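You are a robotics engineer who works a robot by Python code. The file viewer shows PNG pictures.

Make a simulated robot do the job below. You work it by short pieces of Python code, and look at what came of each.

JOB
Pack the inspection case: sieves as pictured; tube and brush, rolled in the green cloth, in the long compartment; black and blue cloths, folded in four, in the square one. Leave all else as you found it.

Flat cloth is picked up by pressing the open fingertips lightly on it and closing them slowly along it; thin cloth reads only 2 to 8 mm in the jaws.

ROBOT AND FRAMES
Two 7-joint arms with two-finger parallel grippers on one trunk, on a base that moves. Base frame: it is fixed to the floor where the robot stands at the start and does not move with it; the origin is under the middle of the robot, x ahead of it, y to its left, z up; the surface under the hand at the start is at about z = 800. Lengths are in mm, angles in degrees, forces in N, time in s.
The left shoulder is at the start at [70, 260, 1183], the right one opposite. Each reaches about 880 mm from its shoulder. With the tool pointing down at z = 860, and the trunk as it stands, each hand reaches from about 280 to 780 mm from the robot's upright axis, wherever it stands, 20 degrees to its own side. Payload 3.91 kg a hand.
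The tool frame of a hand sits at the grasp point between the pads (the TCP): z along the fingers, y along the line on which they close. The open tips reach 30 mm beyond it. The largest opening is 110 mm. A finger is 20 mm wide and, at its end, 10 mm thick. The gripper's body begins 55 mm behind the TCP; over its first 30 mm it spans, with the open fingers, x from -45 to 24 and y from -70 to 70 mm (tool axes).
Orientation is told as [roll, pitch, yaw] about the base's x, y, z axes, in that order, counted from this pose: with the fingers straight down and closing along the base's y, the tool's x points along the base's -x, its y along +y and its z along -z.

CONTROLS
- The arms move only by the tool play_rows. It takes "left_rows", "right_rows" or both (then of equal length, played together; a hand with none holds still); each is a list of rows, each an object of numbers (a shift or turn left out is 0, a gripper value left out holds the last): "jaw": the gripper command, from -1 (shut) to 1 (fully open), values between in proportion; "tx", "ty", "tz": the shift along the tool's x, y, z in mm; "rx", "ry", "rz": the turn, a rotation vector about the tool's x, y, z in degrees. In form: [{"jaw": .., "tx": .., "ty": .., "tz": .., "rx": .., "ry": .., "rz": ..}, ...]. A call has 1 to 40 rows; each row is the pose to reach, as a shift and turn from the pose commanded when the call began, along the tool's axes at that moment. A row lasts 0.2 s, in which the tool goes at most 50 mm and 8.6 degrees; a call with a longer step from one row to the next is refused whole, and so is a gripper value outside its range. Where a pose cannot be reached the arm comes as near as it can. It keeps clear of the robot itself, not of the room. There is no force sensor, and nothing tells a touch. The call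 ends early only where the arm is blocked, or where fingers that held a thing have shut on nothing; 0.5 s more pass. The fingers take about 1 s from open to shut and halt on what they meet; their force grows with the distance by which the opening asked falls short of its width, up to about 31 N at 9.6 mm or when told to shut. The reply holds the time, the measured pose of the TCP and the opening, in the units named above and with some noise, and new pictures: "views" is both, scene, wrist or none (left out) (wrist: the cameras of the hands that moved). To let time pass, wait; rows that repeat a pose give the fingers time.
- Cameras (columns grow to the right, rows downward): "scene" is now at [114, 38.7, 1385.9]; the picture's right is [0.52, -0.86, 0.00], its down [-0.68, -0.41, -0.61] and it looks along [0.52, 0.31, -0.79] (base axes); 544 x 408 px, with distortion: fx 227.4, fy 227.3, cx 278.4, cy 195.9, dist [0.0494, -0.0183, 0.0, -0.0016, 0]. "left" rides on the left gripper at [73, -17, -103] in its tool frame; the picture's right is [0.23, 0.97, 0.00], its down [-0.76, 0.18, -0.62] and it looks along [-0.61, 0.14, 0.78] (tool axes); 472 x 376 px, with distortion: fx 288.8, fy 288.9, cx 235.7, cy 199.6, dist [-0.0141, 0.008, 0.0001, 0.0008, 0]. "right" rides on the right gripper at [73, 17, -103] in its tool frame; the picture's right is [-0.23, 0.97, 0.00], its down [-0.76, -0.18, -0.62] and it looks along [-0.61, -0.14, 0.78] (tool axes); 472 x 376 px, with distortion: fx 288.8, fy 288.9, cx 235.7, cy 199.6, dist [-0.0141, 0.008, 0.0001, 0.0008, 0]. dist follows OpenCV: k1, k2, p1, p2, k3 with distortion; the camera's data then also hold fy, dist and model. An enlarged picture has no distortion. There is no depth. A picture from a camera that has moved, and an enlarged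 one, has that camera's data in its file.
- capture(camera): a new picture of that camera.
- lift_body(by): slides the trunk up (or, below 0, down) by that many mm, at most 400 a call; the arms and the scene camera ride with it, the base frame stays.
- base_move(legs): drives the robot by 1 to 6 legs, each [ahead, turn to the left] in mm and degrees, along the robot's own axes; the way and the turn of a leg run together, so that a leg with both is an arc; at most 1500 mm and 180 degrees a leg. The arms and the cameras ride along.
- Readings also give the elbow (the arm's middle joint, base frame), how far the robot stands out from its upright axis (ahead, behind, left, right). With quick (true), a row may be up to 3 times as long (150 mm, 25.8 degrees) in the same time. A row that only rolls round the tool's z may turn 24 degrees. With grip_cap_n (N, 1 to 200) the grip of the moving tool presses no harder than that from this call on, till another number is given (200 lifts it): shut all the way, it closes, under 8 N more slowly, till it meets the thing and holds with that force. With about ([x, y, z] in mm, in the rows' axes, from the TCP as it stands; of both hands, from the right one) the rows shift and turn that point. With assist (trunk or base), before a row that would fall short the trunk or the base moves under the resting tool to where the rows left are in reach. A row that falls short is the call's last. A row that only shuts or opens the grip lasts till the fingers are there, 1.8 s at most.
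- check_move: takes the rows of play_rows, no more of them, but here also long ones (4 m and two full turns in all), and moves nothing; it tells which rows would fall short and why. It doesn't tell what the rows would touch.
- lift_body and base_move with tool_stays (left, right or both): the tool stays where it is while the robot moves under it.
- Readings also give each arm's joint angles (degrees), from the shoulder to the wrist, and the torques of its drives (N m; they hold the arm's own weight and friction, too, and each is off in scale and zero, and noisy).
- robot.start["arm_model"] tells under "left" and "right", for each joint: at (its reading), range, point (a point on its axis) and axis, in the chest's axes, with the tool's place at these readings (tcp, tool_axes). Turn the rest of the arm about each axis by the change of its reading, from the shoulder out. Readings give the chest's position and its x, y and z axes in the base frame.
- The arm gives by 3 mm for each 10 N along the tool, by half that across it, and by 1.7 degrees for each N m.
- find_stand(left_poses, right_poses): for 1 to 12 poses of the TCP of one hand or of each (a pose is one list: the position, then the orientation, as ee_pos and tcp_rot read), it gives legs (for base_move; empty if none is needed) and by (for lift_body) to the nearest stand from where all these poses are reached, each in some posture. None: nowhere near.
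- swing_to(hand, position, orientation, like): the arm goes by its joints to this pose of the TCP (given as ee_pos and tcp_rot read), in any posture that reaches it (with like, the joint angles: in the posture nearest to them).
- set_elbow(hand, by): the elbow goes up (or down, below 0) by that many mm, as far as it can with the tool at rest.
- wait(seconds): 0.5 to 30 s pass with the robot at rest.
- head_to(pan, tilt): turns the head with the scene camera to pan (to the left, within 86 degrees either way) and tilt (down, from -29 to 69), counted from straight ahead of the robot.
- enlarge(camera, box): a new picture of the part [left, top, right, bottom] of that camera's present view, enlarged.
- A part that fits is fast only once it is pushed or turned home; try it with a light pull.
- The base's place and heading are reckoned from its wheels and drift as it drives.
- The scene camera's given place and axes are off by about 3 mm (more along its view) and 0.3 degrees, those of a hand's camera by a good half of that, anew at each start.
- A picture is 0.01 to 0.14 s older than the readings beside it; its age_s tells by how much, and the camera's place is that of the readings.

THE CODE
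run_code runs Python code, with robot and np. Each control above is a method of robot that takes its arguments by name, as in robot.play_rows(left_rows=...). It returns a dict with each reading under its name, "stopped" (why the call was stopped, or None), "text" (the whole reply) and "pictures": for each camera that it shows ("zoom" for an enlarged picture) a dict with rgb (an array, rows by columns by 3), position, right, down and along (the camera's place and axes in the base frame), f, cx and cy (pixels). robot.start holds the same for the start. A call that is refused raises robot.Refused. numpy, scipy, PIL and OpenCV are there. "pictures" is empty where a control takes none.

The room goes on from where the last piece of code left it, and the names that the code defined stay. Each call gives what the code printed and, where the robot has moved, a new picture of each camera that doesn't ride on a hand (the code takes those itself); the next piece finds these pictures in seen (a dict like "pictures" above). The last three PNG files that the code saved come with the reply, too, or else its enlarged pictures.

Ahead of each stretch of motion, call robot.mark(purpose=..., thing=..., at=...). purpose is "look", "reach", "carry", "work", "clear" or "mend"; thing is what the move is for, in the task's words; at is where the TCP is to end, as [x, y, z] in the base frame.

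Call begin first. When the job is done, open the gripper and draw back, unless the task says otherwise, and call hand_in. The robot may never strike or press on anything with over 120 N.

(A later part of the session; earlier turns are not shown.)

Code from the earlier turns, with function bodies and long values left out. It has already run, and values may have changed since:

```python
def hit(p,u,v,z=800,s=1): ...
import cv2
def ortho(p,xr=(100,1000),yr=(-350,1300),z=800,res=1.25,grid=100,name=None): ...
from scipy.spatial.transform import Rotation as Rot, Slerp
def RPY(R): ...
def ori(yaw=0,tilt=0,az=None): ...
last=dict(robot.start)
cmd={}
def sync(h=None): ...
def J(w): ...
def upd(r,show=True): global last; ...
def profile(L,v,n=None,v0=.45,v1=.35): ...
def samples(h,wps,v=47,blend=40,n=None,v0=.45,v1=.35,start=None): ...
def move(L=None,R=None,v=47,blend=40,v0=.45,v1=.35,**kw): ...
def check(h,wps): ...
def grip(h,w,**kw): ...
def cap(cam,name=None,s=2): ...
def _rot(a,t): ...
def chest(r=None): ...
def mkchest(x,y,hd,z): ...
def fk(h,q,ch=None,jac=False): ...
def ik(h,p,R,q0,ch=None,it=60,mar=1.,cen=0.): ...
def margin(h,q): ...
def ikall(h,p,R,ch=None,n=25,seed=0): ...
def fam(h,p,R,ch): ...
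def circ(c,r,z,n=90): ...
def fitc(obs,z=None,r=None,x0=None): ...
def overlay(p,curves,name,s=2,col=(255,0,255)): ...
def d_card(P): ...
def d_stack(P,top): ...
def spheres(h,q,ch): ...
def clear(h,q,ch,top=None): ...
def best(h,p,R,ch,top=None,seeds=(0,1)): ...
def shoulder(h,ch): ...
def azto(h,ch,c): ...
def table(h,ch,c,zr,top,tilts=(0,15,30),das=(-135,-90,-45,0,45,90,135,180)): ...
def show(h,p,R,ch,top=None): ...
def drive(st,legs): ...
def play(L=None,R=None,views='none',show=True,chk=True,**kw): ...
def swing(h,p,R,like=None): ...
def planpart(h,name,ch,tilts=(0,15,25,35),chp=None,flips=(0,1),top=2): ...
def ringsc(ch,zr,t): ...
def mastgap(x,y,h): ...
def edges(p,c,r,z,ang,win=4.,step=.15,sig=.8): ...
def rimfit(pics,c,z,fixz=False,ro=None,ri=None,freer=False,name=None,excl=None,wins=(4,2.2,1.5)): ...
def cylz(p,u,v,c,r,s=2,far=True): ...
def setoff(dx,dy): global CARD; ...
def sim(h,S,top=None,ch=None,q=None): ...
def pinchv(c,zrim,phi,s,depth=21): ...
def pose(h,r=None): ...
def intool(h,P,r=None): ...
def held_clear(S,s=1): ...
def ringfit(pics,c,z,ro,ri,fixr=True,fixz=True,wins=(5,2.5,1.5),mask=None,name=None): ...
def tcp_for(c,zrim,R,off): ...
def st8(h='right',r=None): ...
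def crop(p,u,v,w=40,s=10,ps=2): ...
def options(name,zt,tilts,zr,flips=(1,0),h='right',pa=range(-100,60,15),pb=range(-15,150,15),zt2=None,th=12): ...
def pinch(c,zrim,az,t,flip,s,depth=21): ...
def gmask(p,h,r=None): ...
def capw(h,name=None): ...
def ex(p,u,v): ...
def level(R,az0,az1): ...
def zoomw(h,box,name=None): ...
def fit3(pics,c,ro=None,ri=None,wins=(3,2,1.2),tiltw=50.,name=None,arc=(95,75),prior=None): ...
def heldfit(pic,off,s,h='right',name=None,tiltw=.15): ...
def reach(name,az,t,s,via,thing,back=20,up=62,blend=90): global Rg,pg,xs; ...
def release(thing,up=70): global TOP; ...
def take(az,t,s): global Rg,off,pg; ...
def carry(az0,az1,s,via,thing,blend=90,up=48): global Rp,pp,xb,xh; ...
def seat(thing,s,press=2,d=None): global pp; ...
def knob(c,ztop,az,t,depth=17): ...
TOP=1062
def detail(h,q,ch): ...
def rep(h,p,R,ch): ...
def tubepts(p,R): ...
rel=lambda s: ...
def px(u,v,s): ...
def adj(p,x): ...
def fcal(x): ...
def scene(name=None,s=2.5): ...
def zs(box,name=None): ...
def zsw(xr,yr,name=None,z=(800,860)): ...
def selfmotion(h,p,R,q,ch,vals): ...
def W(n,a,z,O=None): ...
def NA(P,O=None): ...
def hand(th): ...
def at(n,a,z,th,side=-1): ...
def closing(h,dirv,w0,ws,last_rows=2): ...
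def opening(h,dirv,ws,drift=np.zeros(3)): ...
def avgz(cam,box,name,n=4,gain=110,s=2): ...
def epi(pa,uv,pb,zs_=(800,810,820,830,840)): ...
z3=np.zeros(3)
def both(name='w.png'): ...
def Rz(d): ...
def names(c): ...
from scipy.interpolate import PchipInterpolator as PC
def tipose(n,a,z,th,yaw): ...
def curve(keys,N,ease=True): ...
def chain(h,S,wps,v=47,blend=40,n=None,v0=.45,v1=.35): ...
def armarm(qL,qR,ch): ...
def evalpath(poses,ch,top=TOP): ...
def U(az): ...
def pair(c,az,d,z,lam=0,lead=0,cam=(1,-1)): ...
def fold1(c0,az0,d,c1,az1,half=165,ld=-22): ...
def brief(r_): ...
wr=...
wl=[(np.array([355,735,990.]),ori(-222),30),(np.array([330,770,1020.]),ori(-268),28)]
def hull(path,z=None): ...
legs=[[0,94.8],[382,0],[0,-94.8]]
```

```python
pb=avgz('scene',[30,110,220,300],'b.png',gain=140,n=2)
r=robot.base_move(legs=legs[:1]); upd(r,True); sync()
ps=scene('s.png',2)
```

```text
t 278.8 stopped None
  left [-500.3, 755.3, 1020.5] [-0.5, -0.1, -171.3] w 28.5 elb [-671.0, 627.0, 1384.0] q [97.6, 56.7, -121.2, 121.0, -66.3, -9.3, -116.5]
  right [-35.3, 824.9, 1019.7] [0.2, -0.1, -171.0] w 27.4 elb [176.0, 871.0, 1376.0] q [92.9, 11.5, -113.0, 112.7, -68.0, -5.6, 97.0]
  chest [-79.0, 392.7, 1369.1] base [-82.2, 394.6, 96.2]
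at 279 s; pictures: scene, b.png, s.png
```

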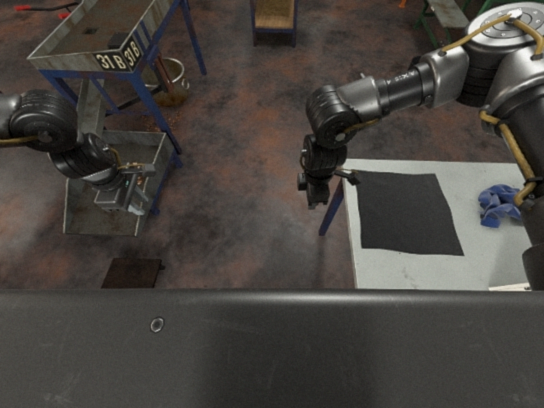

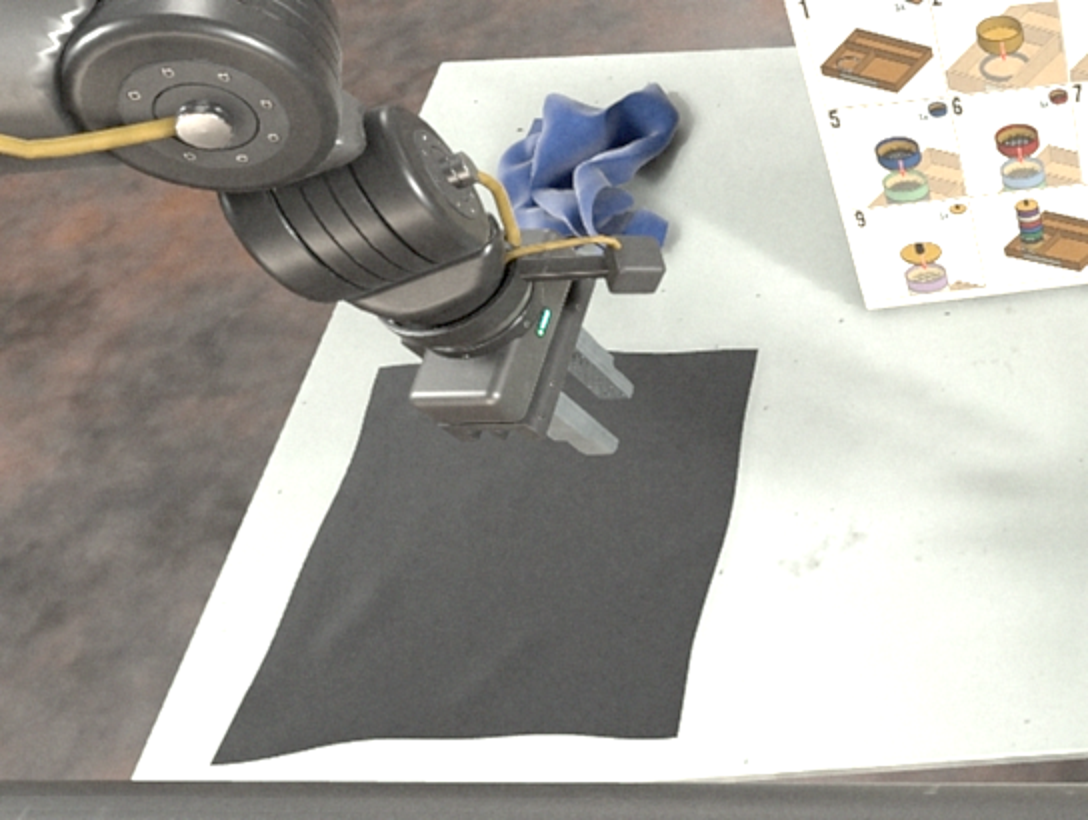

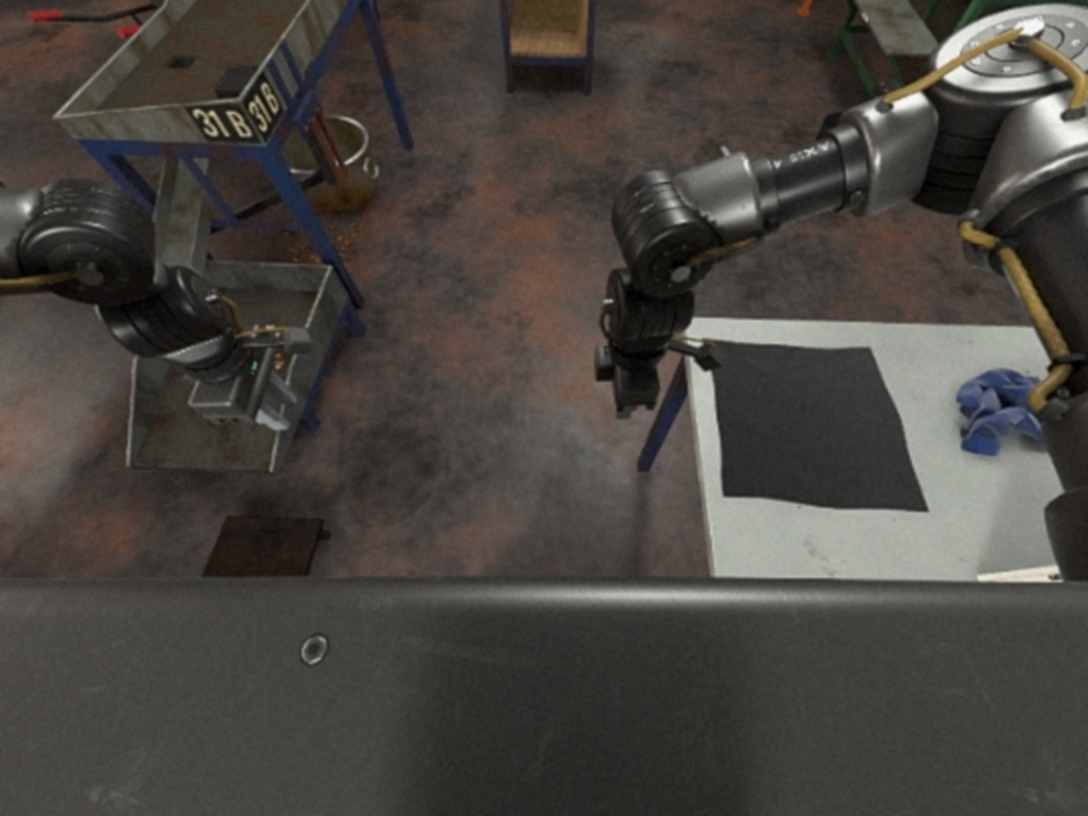

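```python
for nm,uv,zz in (('leg foot',(360,305),[0]),('bin near R',(272,472),[0,200,300]),('bin wheel',(310,425),[0]),('plate',(322,518),[0,100]),('leg top',(262,145),[700,800,900,1000]),('tray near L',(55,118),[800,900,1000,1100]),('table leg',(645,468),[0])):
    print(nm,[hit(ps,*uv,z,2).round().tolist() for z in zz])
ptop=avgz('scene',[340,150,544,300],'b2.png',gain=140,n=3)
```

```text
leg foot [[-1104.0, 1728.0, 0.0]]
bin near R [[-1154.0, 952.0, 0.0], [-1019.0, 895.0, 200.0], [-951.0, 867.0, 300.0]]
bin wheel [[-1095.0, 1144.0, 0.0]]
plate [[-922.0, 816.0, 0.0], [-869.0, 796.0, 100.0]]
leg top [[-1141.0, 1749.0, 700.0], [-1020.0, 1605.0, 800.0], [-899.0, 1461.0, 900.0], [-777.0, 1317.0, 1000.0]]
tray near L [[-1626.0, 1643.0, 800.0], [-1425.0, 1494.0, 900.0], [-1225.0, 1345.0, 1000.0], [-1024.0, 1196.0, 1100.0]]
table leg [[157.0, 1120.0, 0.0]]
at 279 s; pictures: b2.png
```

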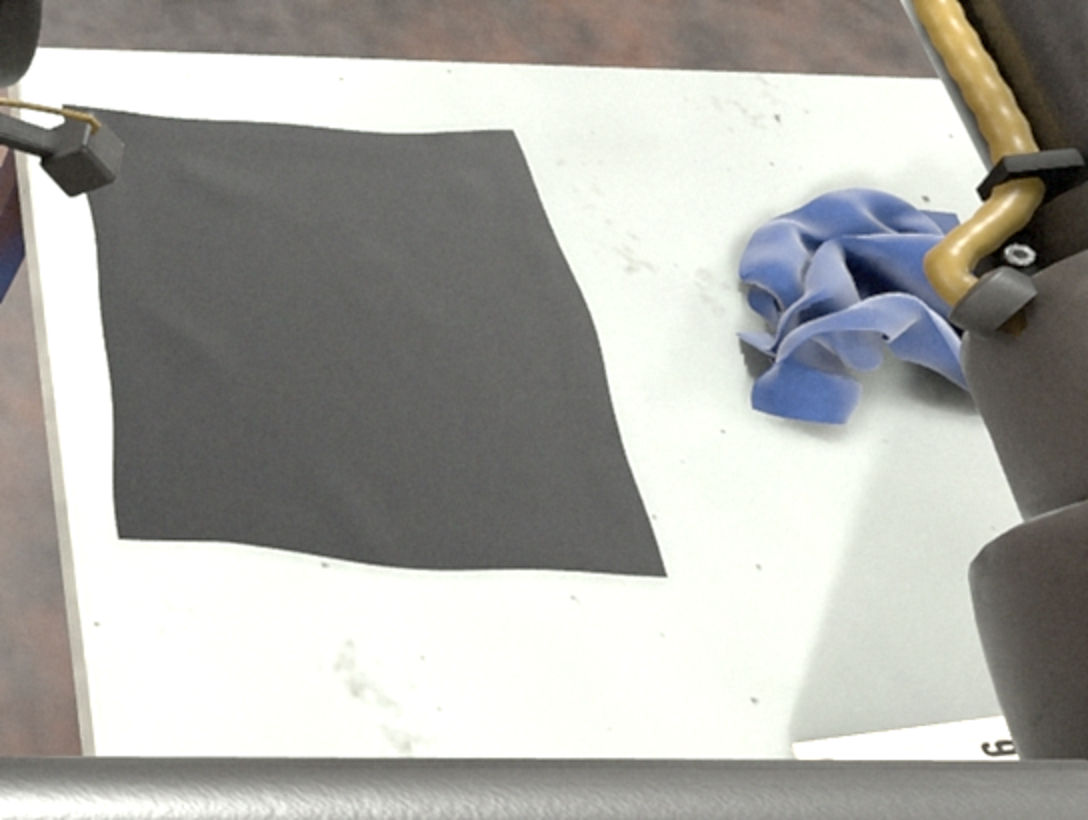

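```python
legs=[[378,0],[0,-95.5]]
print(hull(drive(last['robot x, y, heading'],legs)))
r=robot.base_move(legs=legs); upd(r,True); sync()
ps=scene('s.png',2.5)
pl,pr=both()
```

```text
-> -123 770 96
  -> -123 770 1
{'lcard': 492, 'lstack': 723, 'lstackH': 916, 'llow': 99, 'lchest': 266, 'rcard': 273, 'rstack': 397, 'rstackH': 448, 'rlow': 224, 'rchest': 220, 'mast': 136}
t 285.2 stopped None
  left [285.7, 1157.2, 1021.0] [-0.4, -0.2, 92.1] w 28.5 elb [178.0, 1342.0, 1384.0] q [97.7, 56.6, -121.1, 121.0, -66.4, -9.2, -116.4]
  right [302.2, 687.6, 1019.2] [0.2, -0.1, 92.4] w 27.4 elb [323.0, 472.0, 1375.0] q [92.8, 11.5, -113.0, 112.5, -68.0, -5.7, 96.8]
  chest [-122.7, 780.1, 1369.1] base [-124.2, 782.1, -0.3]
at 285 s; pictures: scene, s.png, w.png
```

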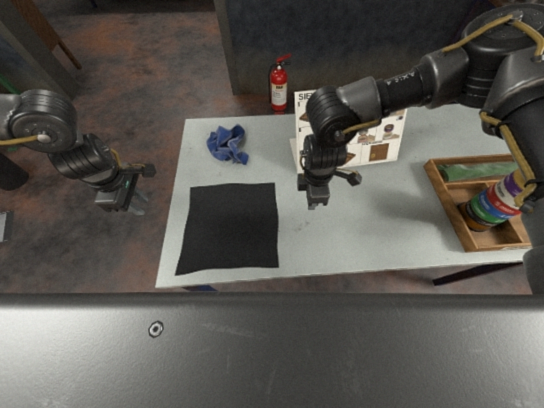

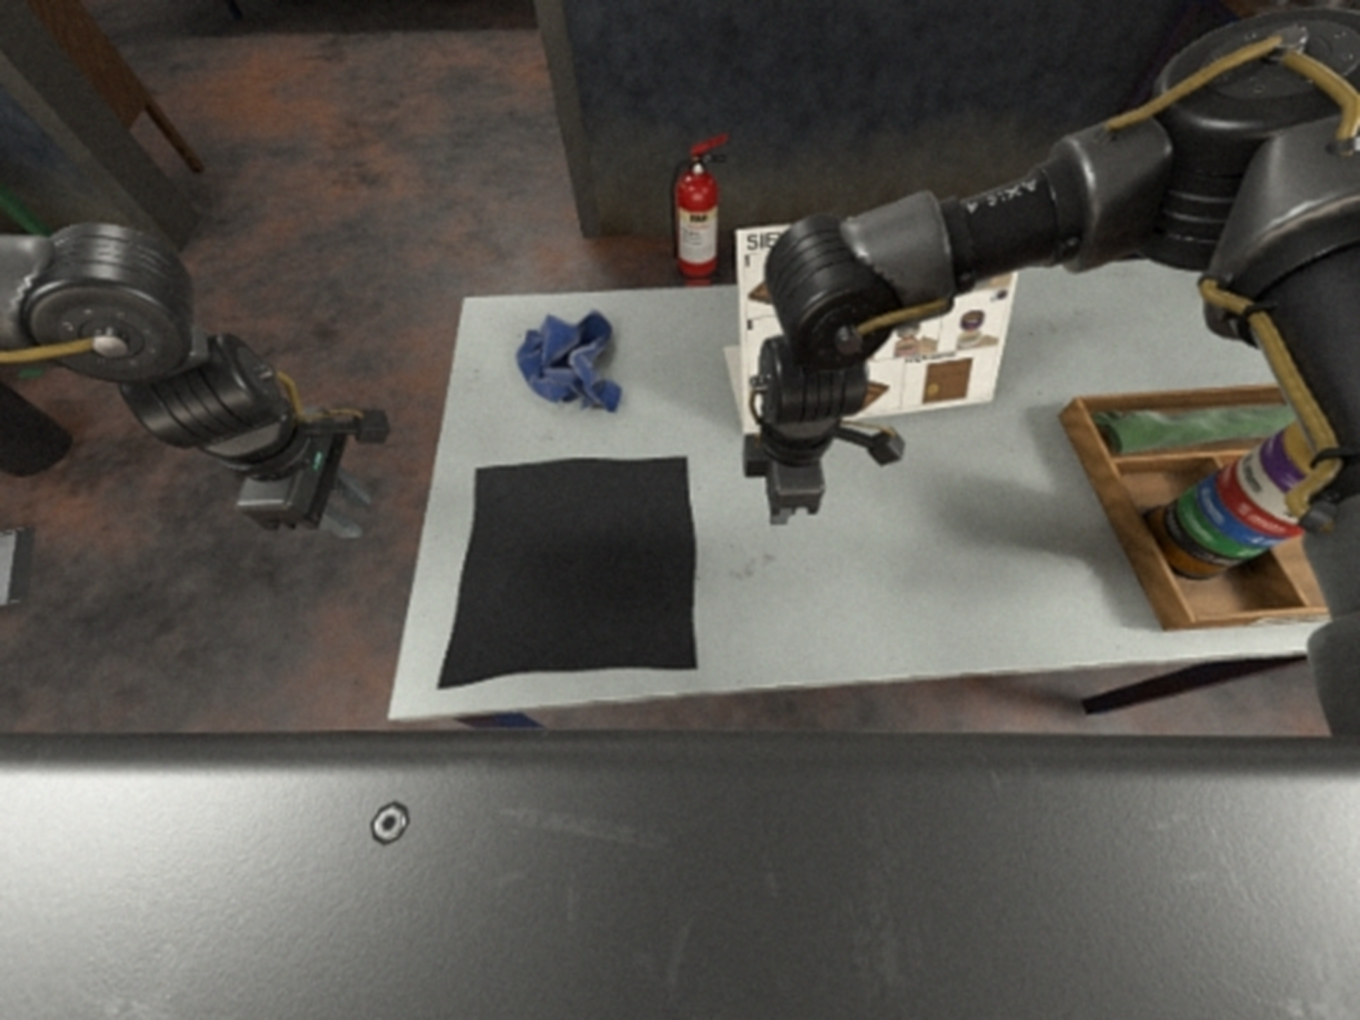

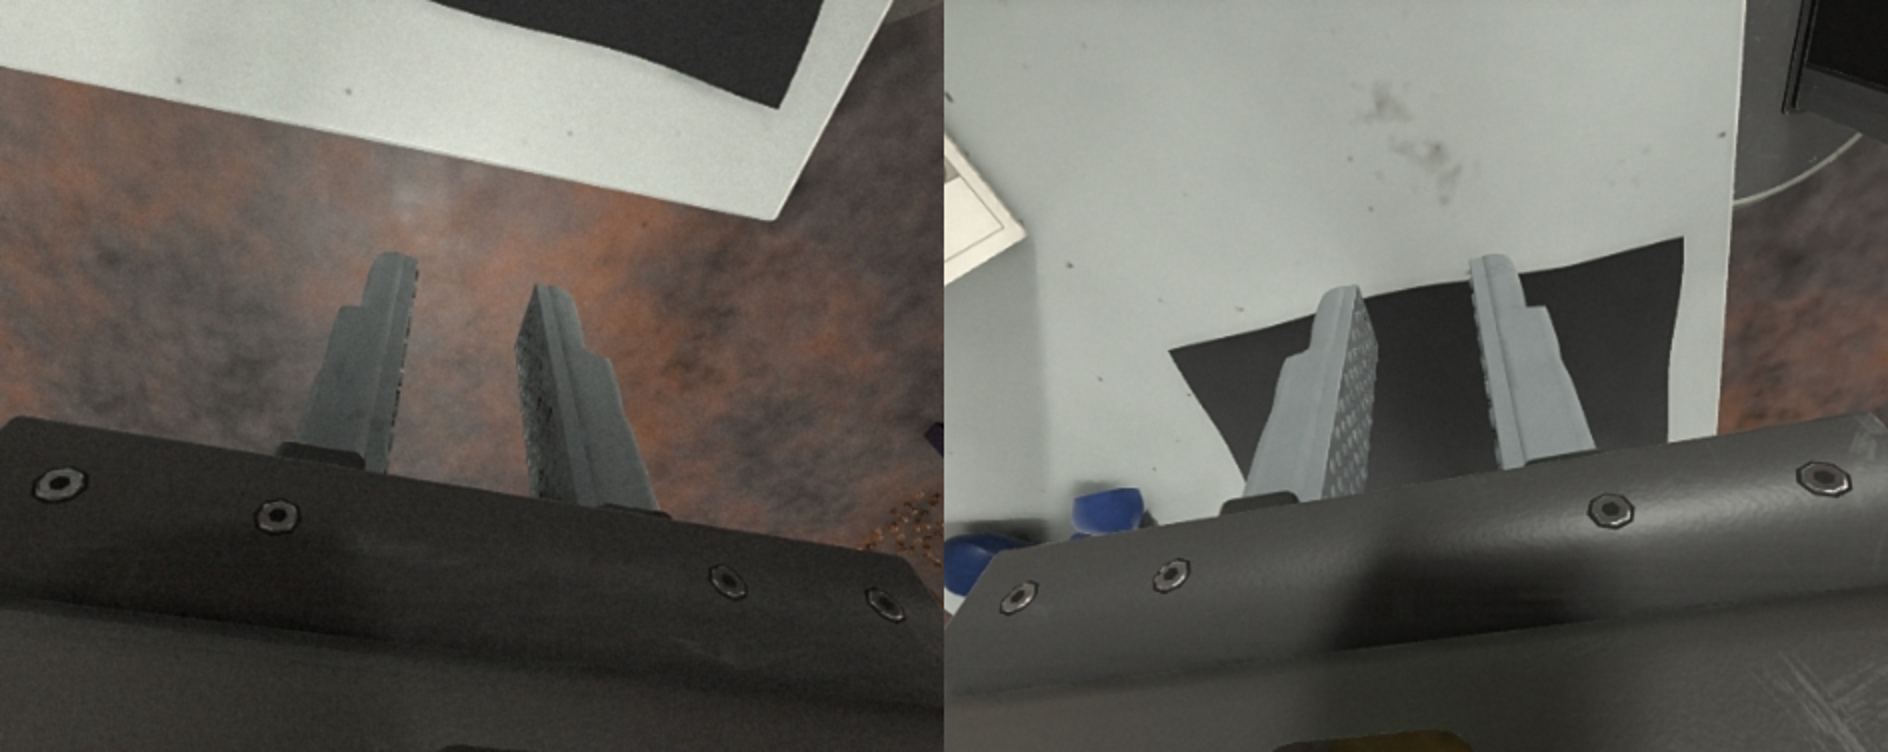

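```python
pk=avgz('scene',[160,170,300,285],None,n=3)
def outline(p,xr,yr,fn,res=1.,z=801):
    I=np.asarray(ortho(p,xr,yr,z=z,res=res,grid=0)).astype(float); m=fn(I).astype(np.uint8)
    m=cv2.morphologyEx(m,cv2.MORPH_OPEN,np.ones((3,3),np.uint8))
    cs,_=cv2.findContours(m,cv2.RETR_EXTERNAL,cv2.CHAIN_APPROX_NONE); c_=max(cs,key=cv2.contourArea)[:,0,:]
    return np.c_[xr[1]-c_[:,1]*res,yr[1]-c_[:,0]*res]
OB=outline(pk,(135,540),(730,1150),lambda I:I.mean(2)<80)
cen=OB.mean(0)
cor={k:OB[np.argmax((OB-cen)@np.array(d))] for k,d in (('NR',(-1,-1)),('FR',(1,-1)),('FL',(1,1)),('NL',(-1,1)))}; print(cor)
print('hand cams: NL',hit(pl,779,109,801,2).round(1),'FR',hit(pr,1169-944,351,801,2).round(1),'NR',hit(pr,1683-944,237,801,2).round(1),'card',hit(pr,1026-944,237,801,2).round(1))
for y in range(800,1101,50):
    s=OB[np.abs(OB[:,1]-y)<.6]; print(y,s[:,0].min(),s[:,0].max(),'mid',(s[:,0].min()+s[:,0].max())/2)
for x in (250,300,325,350,400):
    s=OB[np.abs(OB[:,0]-x)<.6]; print('x',x,s[:,1].min(),s[:,1].max())
ortho(pk,(120,560),(720,1170),z=801,res=.5,grid=50,name='o.png')
pbl=avgz('scene',[198,115,262,172],'bl.png',gain=150,n=5)
```

```text
{'NR': array([159., 780.]), 'FR': array([490., 797.]), 'FL': array([ 465., 1127.]), 'NL': array([ 136., 1110.])}
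hand cams: NL [ 137.8 1108.3  801. ] FR [488.3 795.7 801. ] NR [158.6 777.4 801. ] card [534.8 705.7 801. ]
800 158.0 490.0 mid 324.0
850 160.0 487.0 mid 323.5
900 158.0 484.0 mid 321.0
950 155.0 487.0 mid 321.0
1000 155.0 483.0 mid 319.0
1050 146.0 474.0 mid 310.0
1100 136.0 469.0 mid 302.5
x 250 786.0 1109.0
x 300 783.0 1112.0
x 325 782.0 1112.0
x 350 784.0 1112.0
x 400 791.0 1116.0
at 285 s; pictures: o.png, bl.png
```

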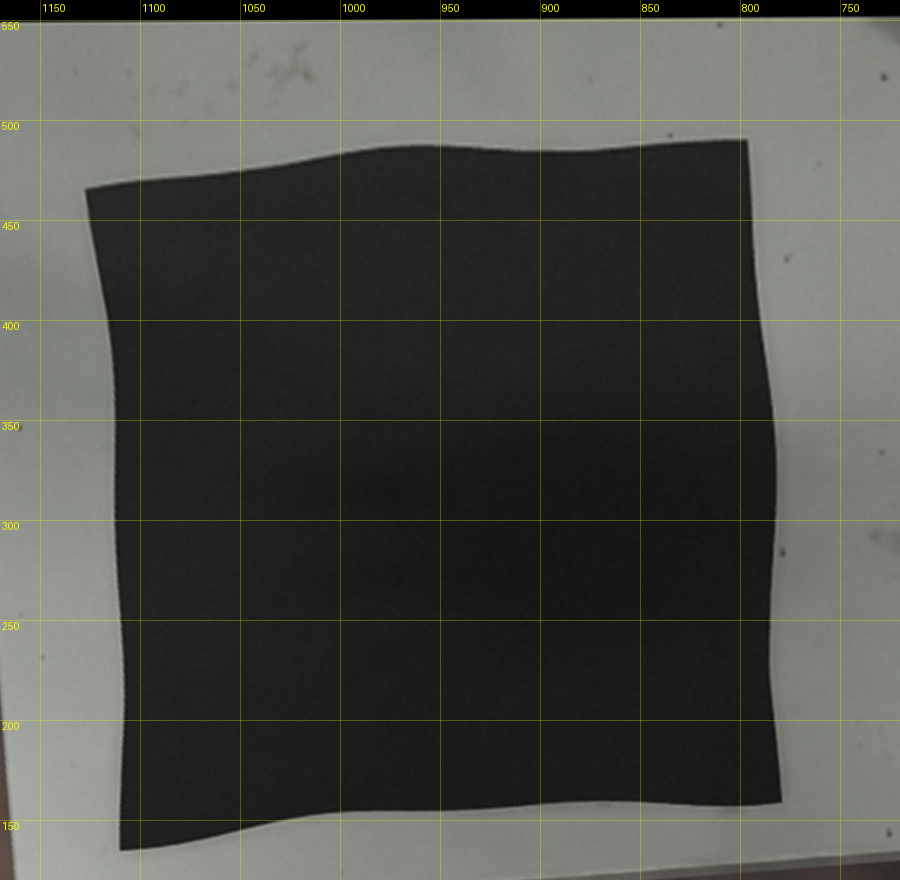

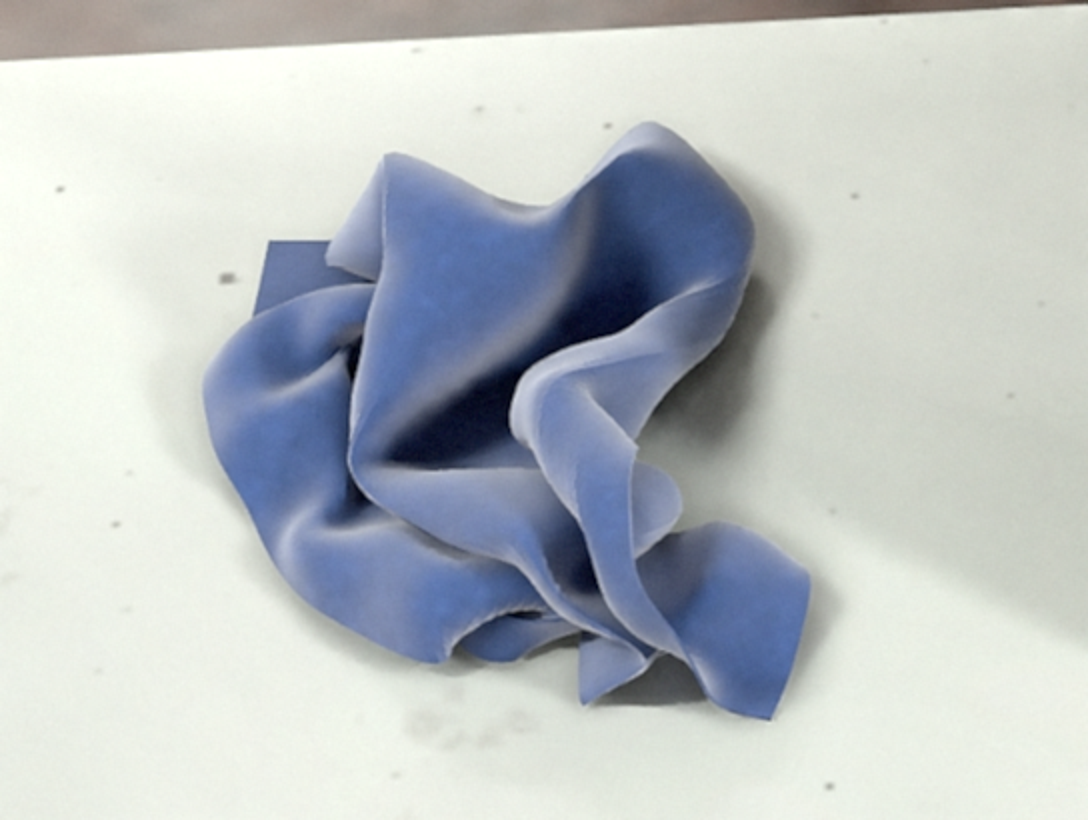

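```python
setoff(-4,13); RING=np.array([335.4+12,80+12.])
c0=np.array([313,945,0.]); az0=93.6; D1=306
P0=pair(c0,az0,D1,798.8,cam=(-1,-1))
up=lambda z:np.array([0,0,float(z)])
robot.mark(purpose='reach',thing='black cloth',at=P0[0][0].round().tolist())
def descend(P,w,hover=45,pre=None):
    S={}
    for i,h in enumerate(('left','right')):
        if P[i] is None: continue
        S[h]=(pre[i] if pre else [])+[(P[i][0]+up(hover),P[i][1],w),(P[i][0]+up(14),P[i][1],w)]
    n=max(len(samples(h,S[h],45,25,None,.45,.3)) for h in S); out={}
    for i,h in enumerate(('left','right')):
        if h in S: out[h[0].upper()]=samples(h,S[h],45,25,n,.45,.3)+[(P[i][0]+up(dz),P[i][1],J(w)) for dz in (7,2.5,0)]
    return out
play(**descend(P0,28),show=False)
st8('left'); st8('right')
pl,pr=both('w0.png')
play(L=closing('left',z3,28,[24,20,16,12,7,0]),R=closing('right',z3,28,[24,20,16,12,7,0]))
pl,pr=both()
```

```text
cmd [ 303.4 1097.7  828.8] meas-cmd [0.  0.1 3. ] rot err [-0.2 -0.1  0.1] w 28.5 tq [12.11, 1.47, 3.05, 1.39, 0.11, -0.08, 0.13]
  cmd [322.6 792.3 828.8] meas-cmd [0.2 0.9 2.9] rot err [ 0.  -0.1 -0.1] w 27.4 tq [18.64, -2.81, 2.83, -1.66, -0.45, 0.04, -0.05]
t 295.7 stopped None
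  left [303.1, 1097.3, 831.8] [-0.2, 0.0, 93.4] w 1.9 elb [237.0, 1259.0, 1256.0] q [71.8, 39.1, -122.6, 95.3, -46.8, -17.8, -123.2]
  right [321.8, 792.7, 831.7] [-0.3, -0.2, 93.4] w 0.0 elb [289.0, 598.0, 1224.0] q [69.5, -7.7, -119.9, 69.1, -57.8, -10.1, 75.9]
  chest [-124.4, 779.9, 1368.2] base [-124.2, 782.1, -0.2]
at 296 s; pictures: scene, w0.png, w.png
```

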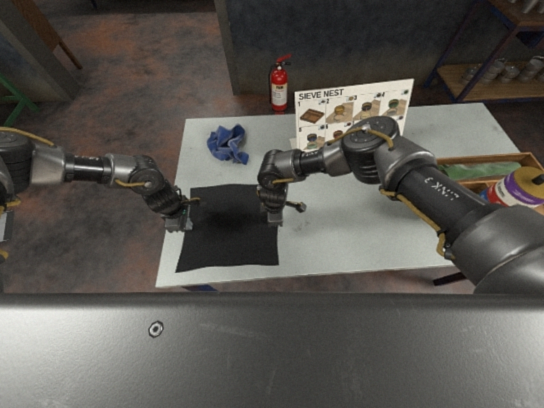

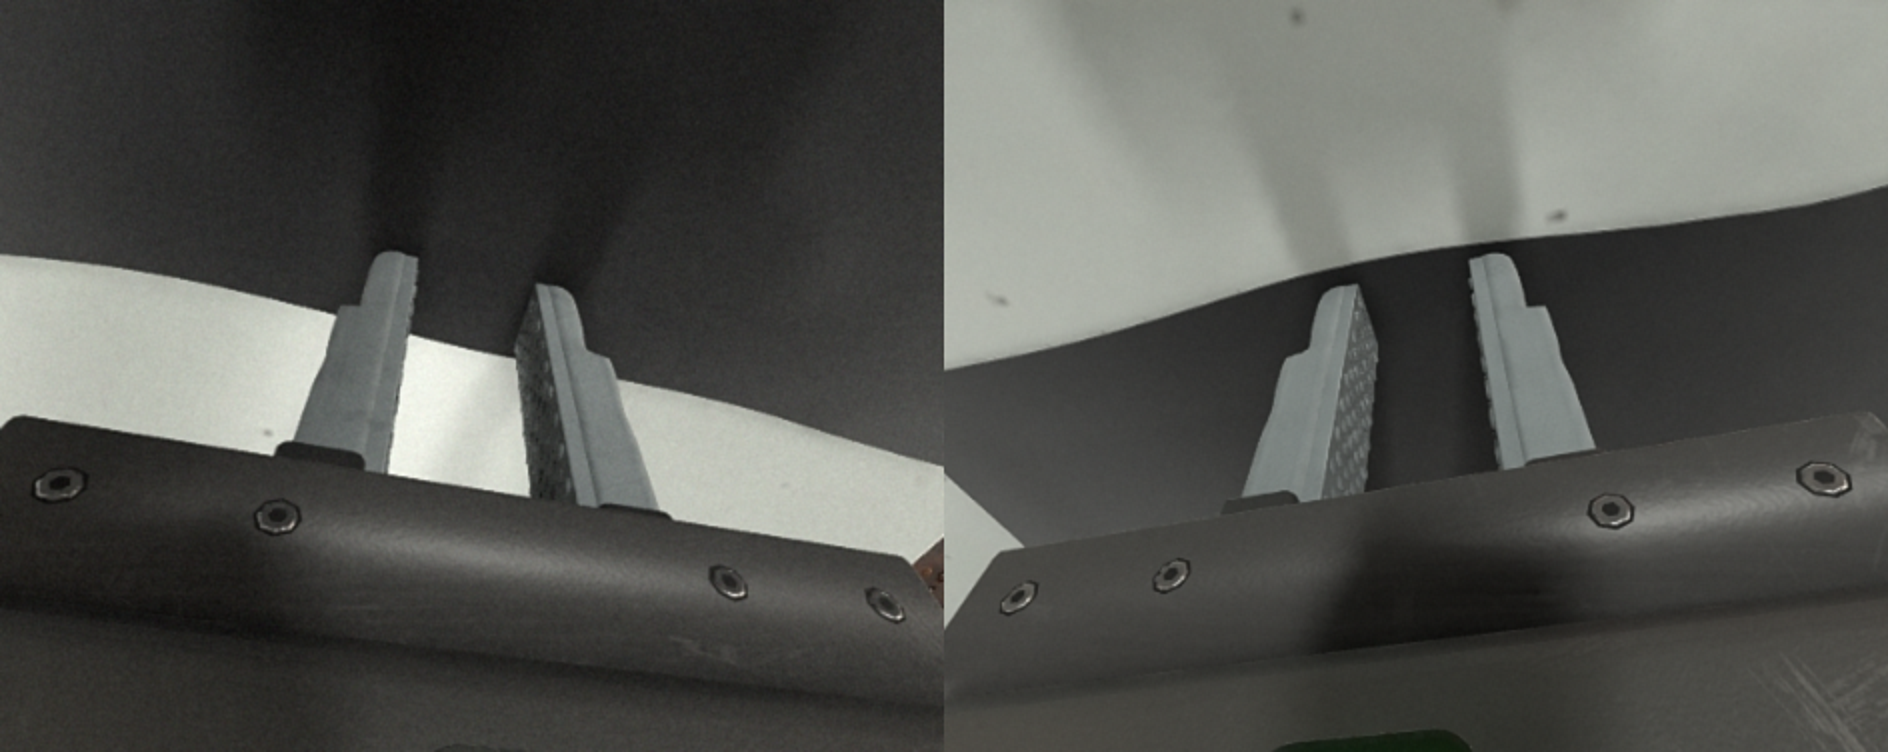

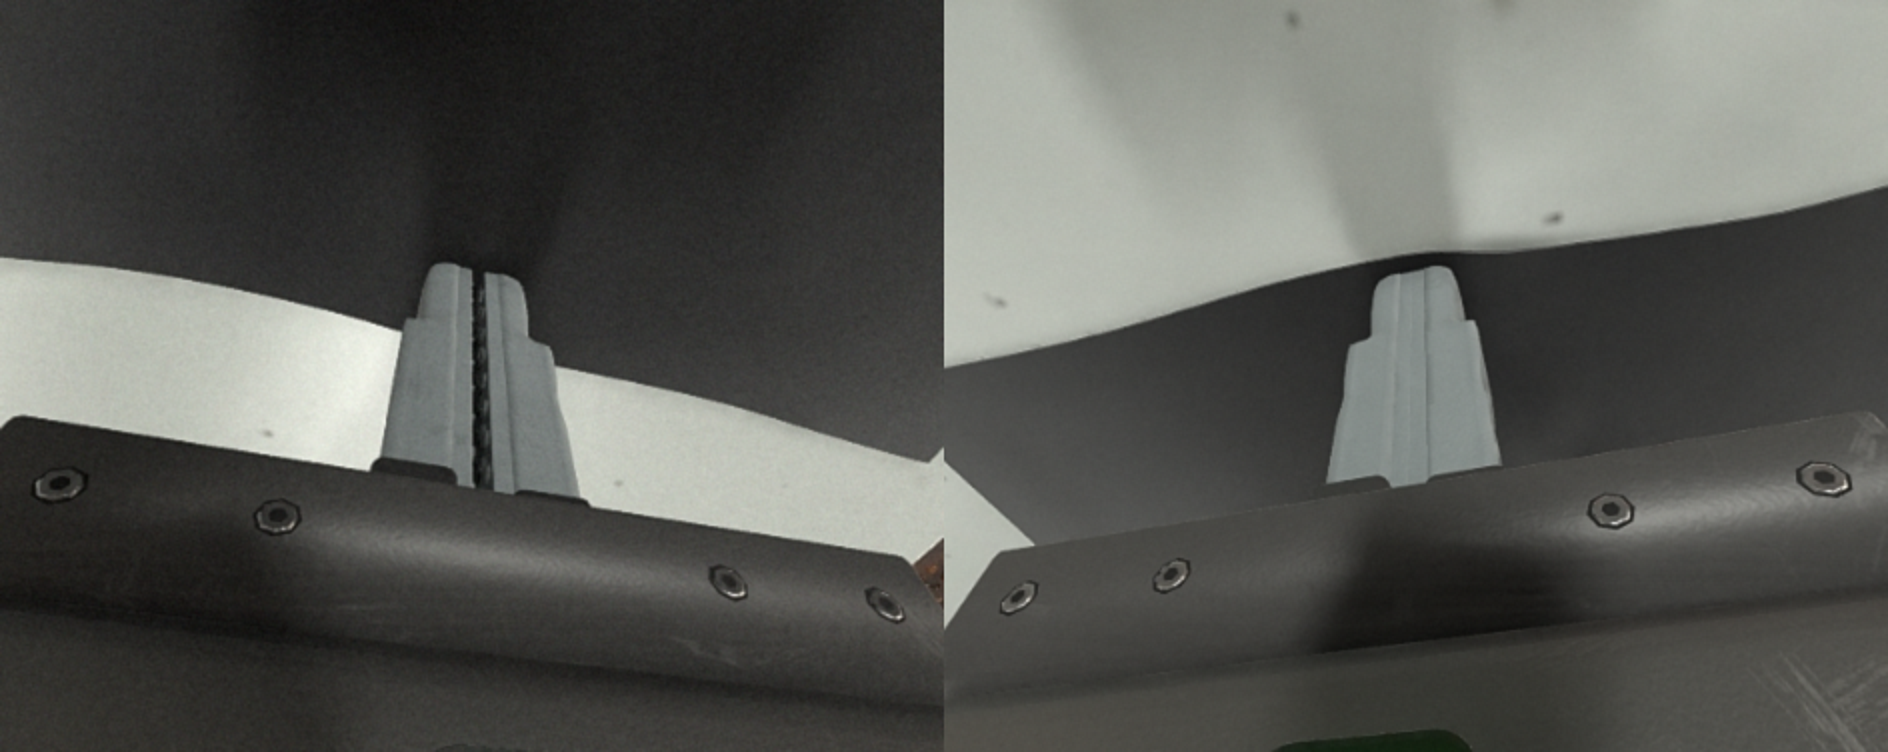

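```python
zl=avgz('left',[180,90,300,186],'zl.png',gain=70,n=6)
pz=avgz('scene',[160,170,300,285],'z.png',gain=60,n=6)
print(last['left_width'],last['right_width'])
```

```text
1.9 0.0
at 296 s; pictures: zl.png, z.png
```

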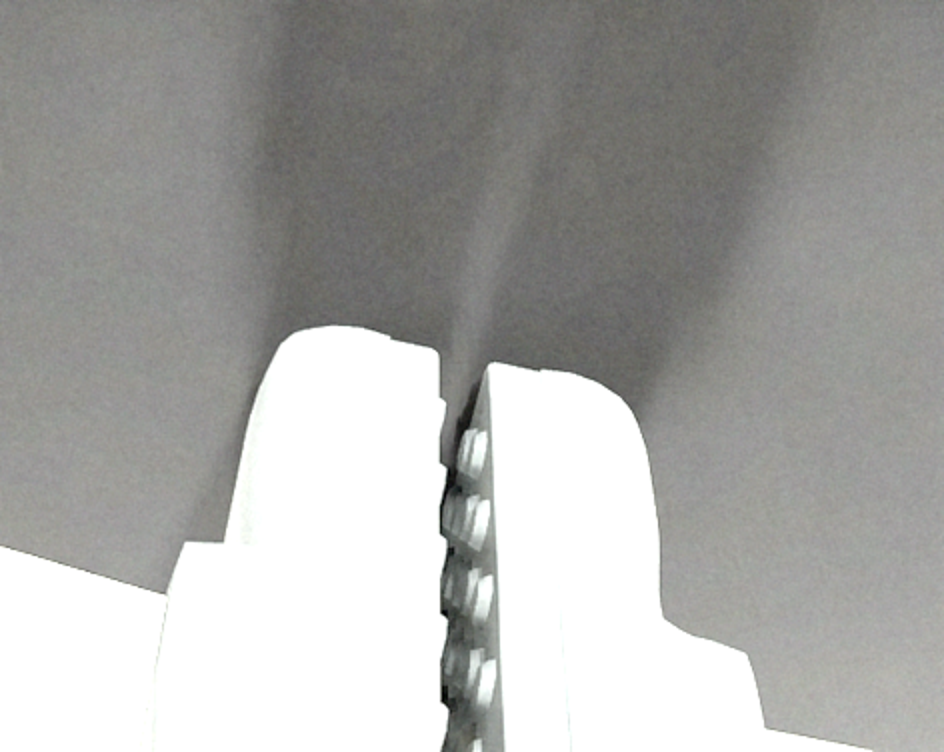

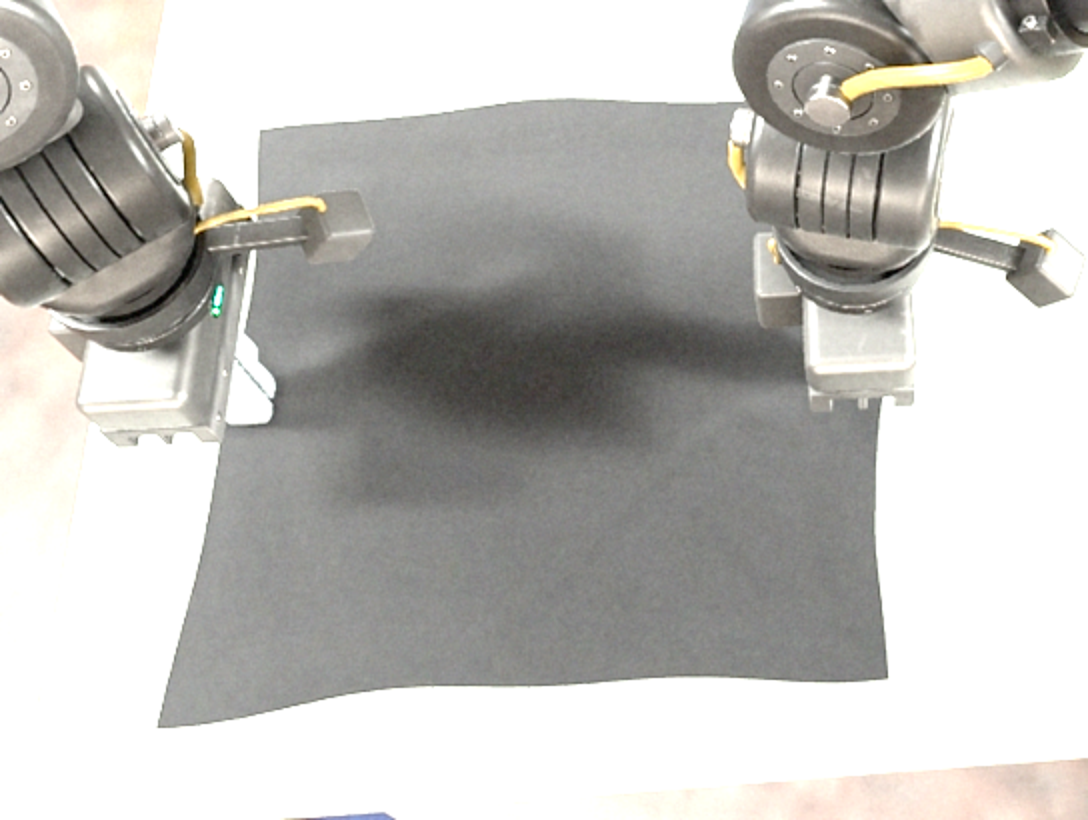

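```python
print('NL',hit(pz,158,727,801,2).round(1),'FL',hit(pz,260,130,801,2).round(1),'NR',hit(pz,888,678,801,2).round(1))
pR_,RR_=P0[1]
robot.mark(purpose='mend',thing='black cloth',at=pR_.round().tolist())
S=[(pR_+up(6),RR_,J(10)),(pR_+up(9),RR_,J(30)),(pR_+up(9),RR_,J(50)),(pR_+up(6),RR_,J(50)),(pR_+up(2.5),RR_,J(50)),(pR_+up(.7),RR_,J(50))]
play(R=S,show=False); st8('right')
play(R=closing('right',z3,50,[46,42,38,34,30,26,22],0),show=False); st8('right')
pr=capw('right','r.png')
```

```text
NL [ 142.8 1109.7  801. ] FL [ 459.8 1125.6  801. ] NR [166.5 779.9 801. ]
  cmd [322.6 792.3 829.5] meas-cmd [-0.9 -0.3  2.3] rot err [ 0.2  0.1 -0.2] w 50.3 tq [20.36, -3.7, 3.4, -2.36, 0.03, -0.12, -0.14]
  cmd [322.6 792.3 829.5] meas-cmd [-0.6  0.3  2.3] rot err [0.2 0.  0.1] w 20.7 tq [20.66, -4.07, 3.21, -2.23, -0.04, -0.12, -0.07]
at 314 s; pictures: scene, r.png
```

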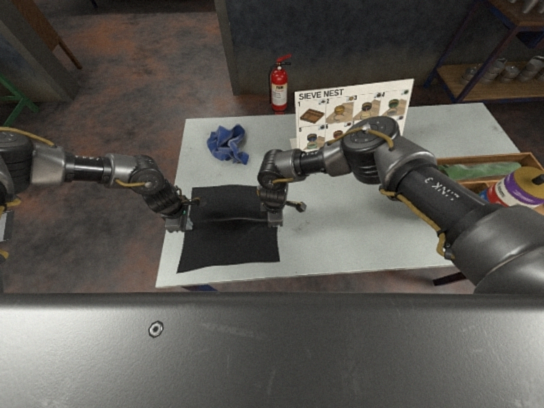

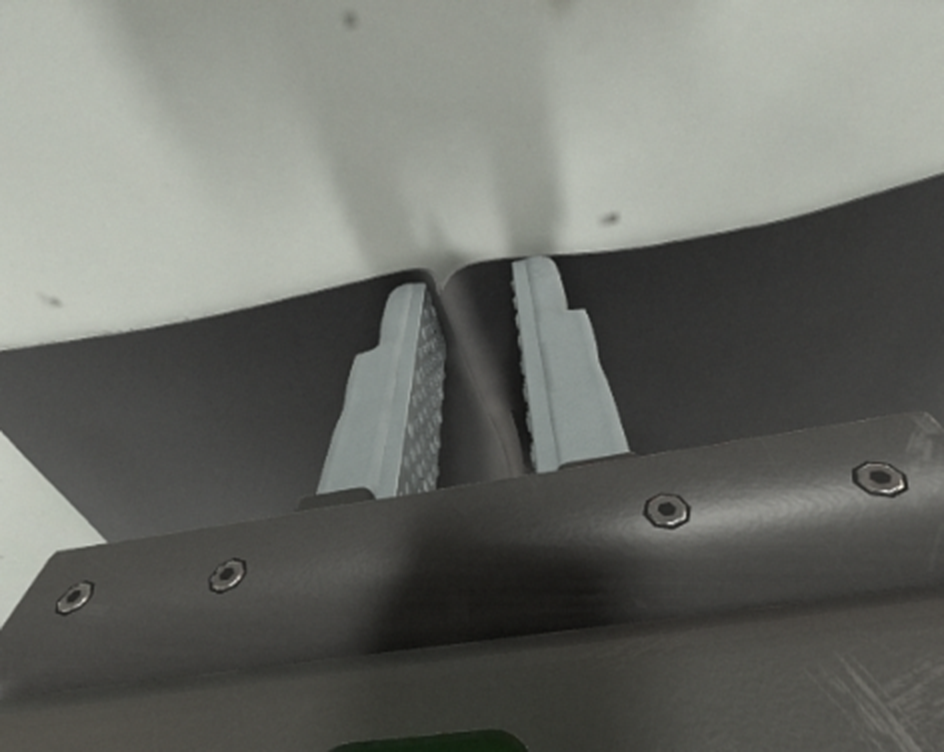

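```python
pz=avgz('scene',[160,170,300,285],'z.png',gain=70,n=4)
OB2=outline(pz,(135,540),(730,1150),lambda I:I.mean(2)<60)
print('pleat end',[hit(pr,441,290,z,2).round(1).tolist() for z in (808,812,816)],'ridge',[hit(pr,505,420,z,2).round(1).tolist() for z in (808,812,816)])
```

```text
pleat end [[327.4, 784.8, 808.0], [326.9, 782.7, 812.0], [326.3, 780.6, 816.0]] ridge [[317.4, 828.9, 808.0], [317.1, 825.4, 812.0], [316.9, 822.0, 816.0]]
at 314 s; pictures: z.png
```

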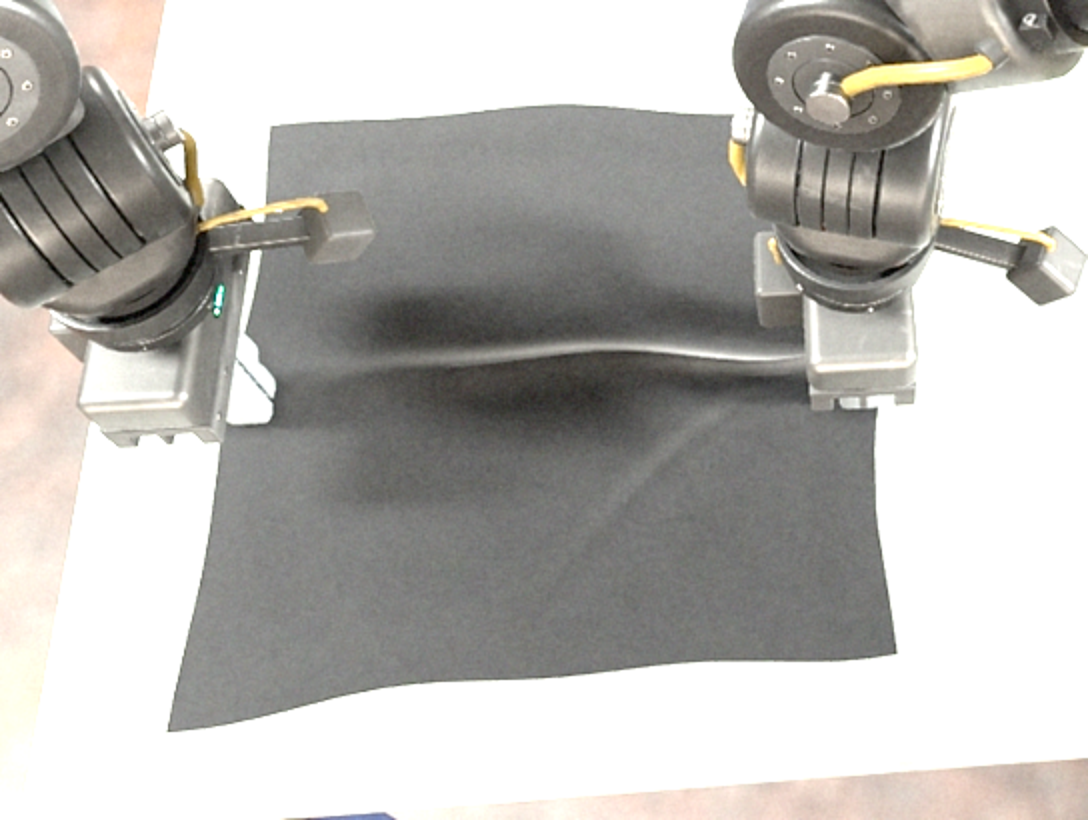

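```python
print('NR',hit(pz,897,653,801,2).round(1),'far',hit(pz,730,115,801,2).round(1))
f0=U(az0-90)
S=[(pR_+up(dz)+f0*d,RR_,J(w)) for dz,d,w in ((2.3,1,17),(3,2.5,12),(3.2,4,7),(3.2,5,0),(3.2,5,0),(3.2,5,0))]
play(R=S,show=False); print(last['left_width'],last['right_width'])
assert last['right_width']>1
tipL=cmd['left'][0]-up(30); tipR=cmd['right'][0]-up(30); c0=(tipL+tipR)/2; d_=tipL-tipR; D1=np.linalg.norm(d_[:2]); az0=np.degrees(np.arctan2(d_[1],d_[0])); print(c0,D1,az0)
def pairs(keys,N,cam,dzR=0,ease=True):
    "keys: (cx,cy,az,d,z,lam,lead) -> rows for both hands, jaws shut"
    L_,R_=[],[]
    for cx,cy,az,d,z,lam,lead in curve(keys,N,ease):
        a,b=pair((cx,cy),az,d,z,lam,lead,cam); L_.append(a+(-1.,)); R_.append((b[0]+up(dzR),b[1],-1.))
    return L_,R_
c1=np.array([380,815,0.]); az1=120; f1=U(az1-90); s1=c1+f1*80
K=[(c0[0],c0[1],az0,D1,802,0,0),(c0[0],c0[1],az0,D1,860,0,0),(c0[0]+2,c0[1],az0,D1,935,0,0),(c0[0]+30,c0[1]-20,az0+7,D1,990,0,0),(s1[0]-25,s1[1]+15,az1-5,D1,998,0,0),(s1[0],s1[1],az1,D1,990,0,0)]
SL,SR=pairs(K,16,(-1,-1))
print(sim('left',SL,TOP),sim('right',SR,TOP))
def steps(S): return [round(float(np.linalg.norm(a[0]-b[0]))) for a,b in zip(S[:-1],S[1:])]
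print(steps(SL),steps(SR))
```

```text
NR [178.  775.9 801. ] far [471.5 868.5 801. ]
1.9 2.6
[315.5 945.2 800.4] 306.0408469469394 94.5361222413567
{'card': 302, 'stack': 799, 'stackH': 760, 'low': 45, 'chest': 250, 'margin': 15, 'err': np.float64(0.2), 'q': [93, 28, -112, 104, -69, -3, -75]} {'card': 88, 'stack': 423, 'stackH': 506, 'low': 45, 'chest': 239, 'margin': 12, 'err': np.float64(0.2), 'q': [90, -11, -128, 38, -64, 29, 25]}
[12, 16, 20, 26, 30, 27, 28, 23, 24, 37, 25, 11, 8, 5, 3] [12, 16, 20, 26, 30, 27, 31, 32, 39, 55, 36, 17, 12, 7, 3]
at 316 s; pictures: scene
```

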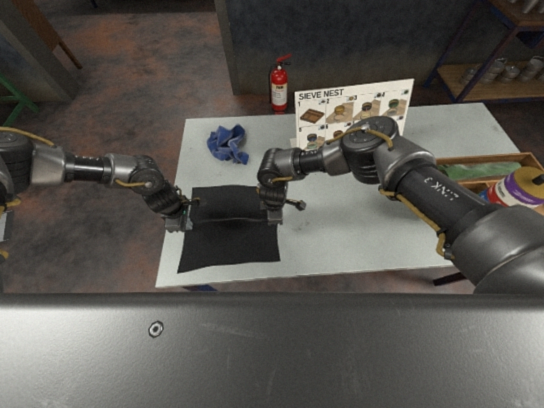

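```python
def pairs(keys,v,cam,v0=.45,v1=.35):
    "keys: (cx,cy,az,d,z,lam,lead,dzR) -> evenly paced rows for both hands, jaws shut"
    K=np.array(keys,float); Q=PC(np.arange(len(K)),K)(np.linspace(0,len(K)-1,60*len(K))); L_,R_=[],[]
    for cx,cy,az,d,z,lam,lead,dz in Q:
        a,b=pair((cx,cy),az,d,z,lam,lead,cam); L_.append(a+(-1.,)); R_.append((b[0]+up(dz),b[1],-1.))
    ds=[max(max(np.linalg.norm(S[i+1][0]-S[i][0]),5.8*np.degrees(Rot.from_matrix(S[i][1].T@S[i+1][1]).magnitude())) for S in (L_,R_)) for i in range(len(Q)-1)]
    s=np.r_[0,np.cumsum(ds)]; idx=np.minimum(np.searchsorted(s,profile(s[-1],v,None,v0,v1)*s[-1]-1e-6),len(Q)-1); idx[-1]=len(Q)-1
    return [L_[i] for i in idx],[R_[i] for i in idx]
K=[(c0[0],c0[1],az0,D1,802,0,0,0),(c0[0],c0[1],az0,D1,860,0,0,-4),(c0[0]+2,c0[1],az0,D1,935,0,0,-7),(c0[0]+30,c0[1]-20,az0+7,D1,990,0,0,-7),(s1[0]-25,s1[1]+15,az1-5,D1,998,0,0,-7),(s1[0],s1[1],az1,D1,988,0,0,-7)]
SL,SR=pairs(K,28,(-1,-1),v0=.3); print(steps(SL),steps(SR))
robot.mark(purpose='work',thing='black cloth',at=SL[-1][0].round().tolist())
play(L=SL,R=SR)
pl,pr=both()
pz=avgz('scene',[170,110,380,268],'z.png',gain=90,n=3)
```

```text
[16, 25, 27, 27, 27, 26, 22, 18, 17, 17, 18, 18, 18, 13, 7] [15, 23, 26, 25, 26, 27, 27, 27, 28, 26, 27, 27, 27, 18, 9]
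t 320.5 stopped None
  left [372.9, 988.0, 1018.4] [0.0, 0.1, 120.1] w 0.7 elb [295.0, 1192.0, 1370.0] q [92.1, 27.9, -111.9, 103.9, -69.2, -3.1, -74.7]
  right [526.0, 723.6, 1011.3] [0.0, 0.3, 119.8] w 2.6 elb [313.0, 618.0, 1343.0] q [88.9, -11.3, -128.1, 36.5, -64.4, 28.7, 25.0]
  chest [-122.7, 780.7, 1368.5] base [-124.2, 782.1, -0.2]
at 321 s; pictures: scene, w.png, z.png
```

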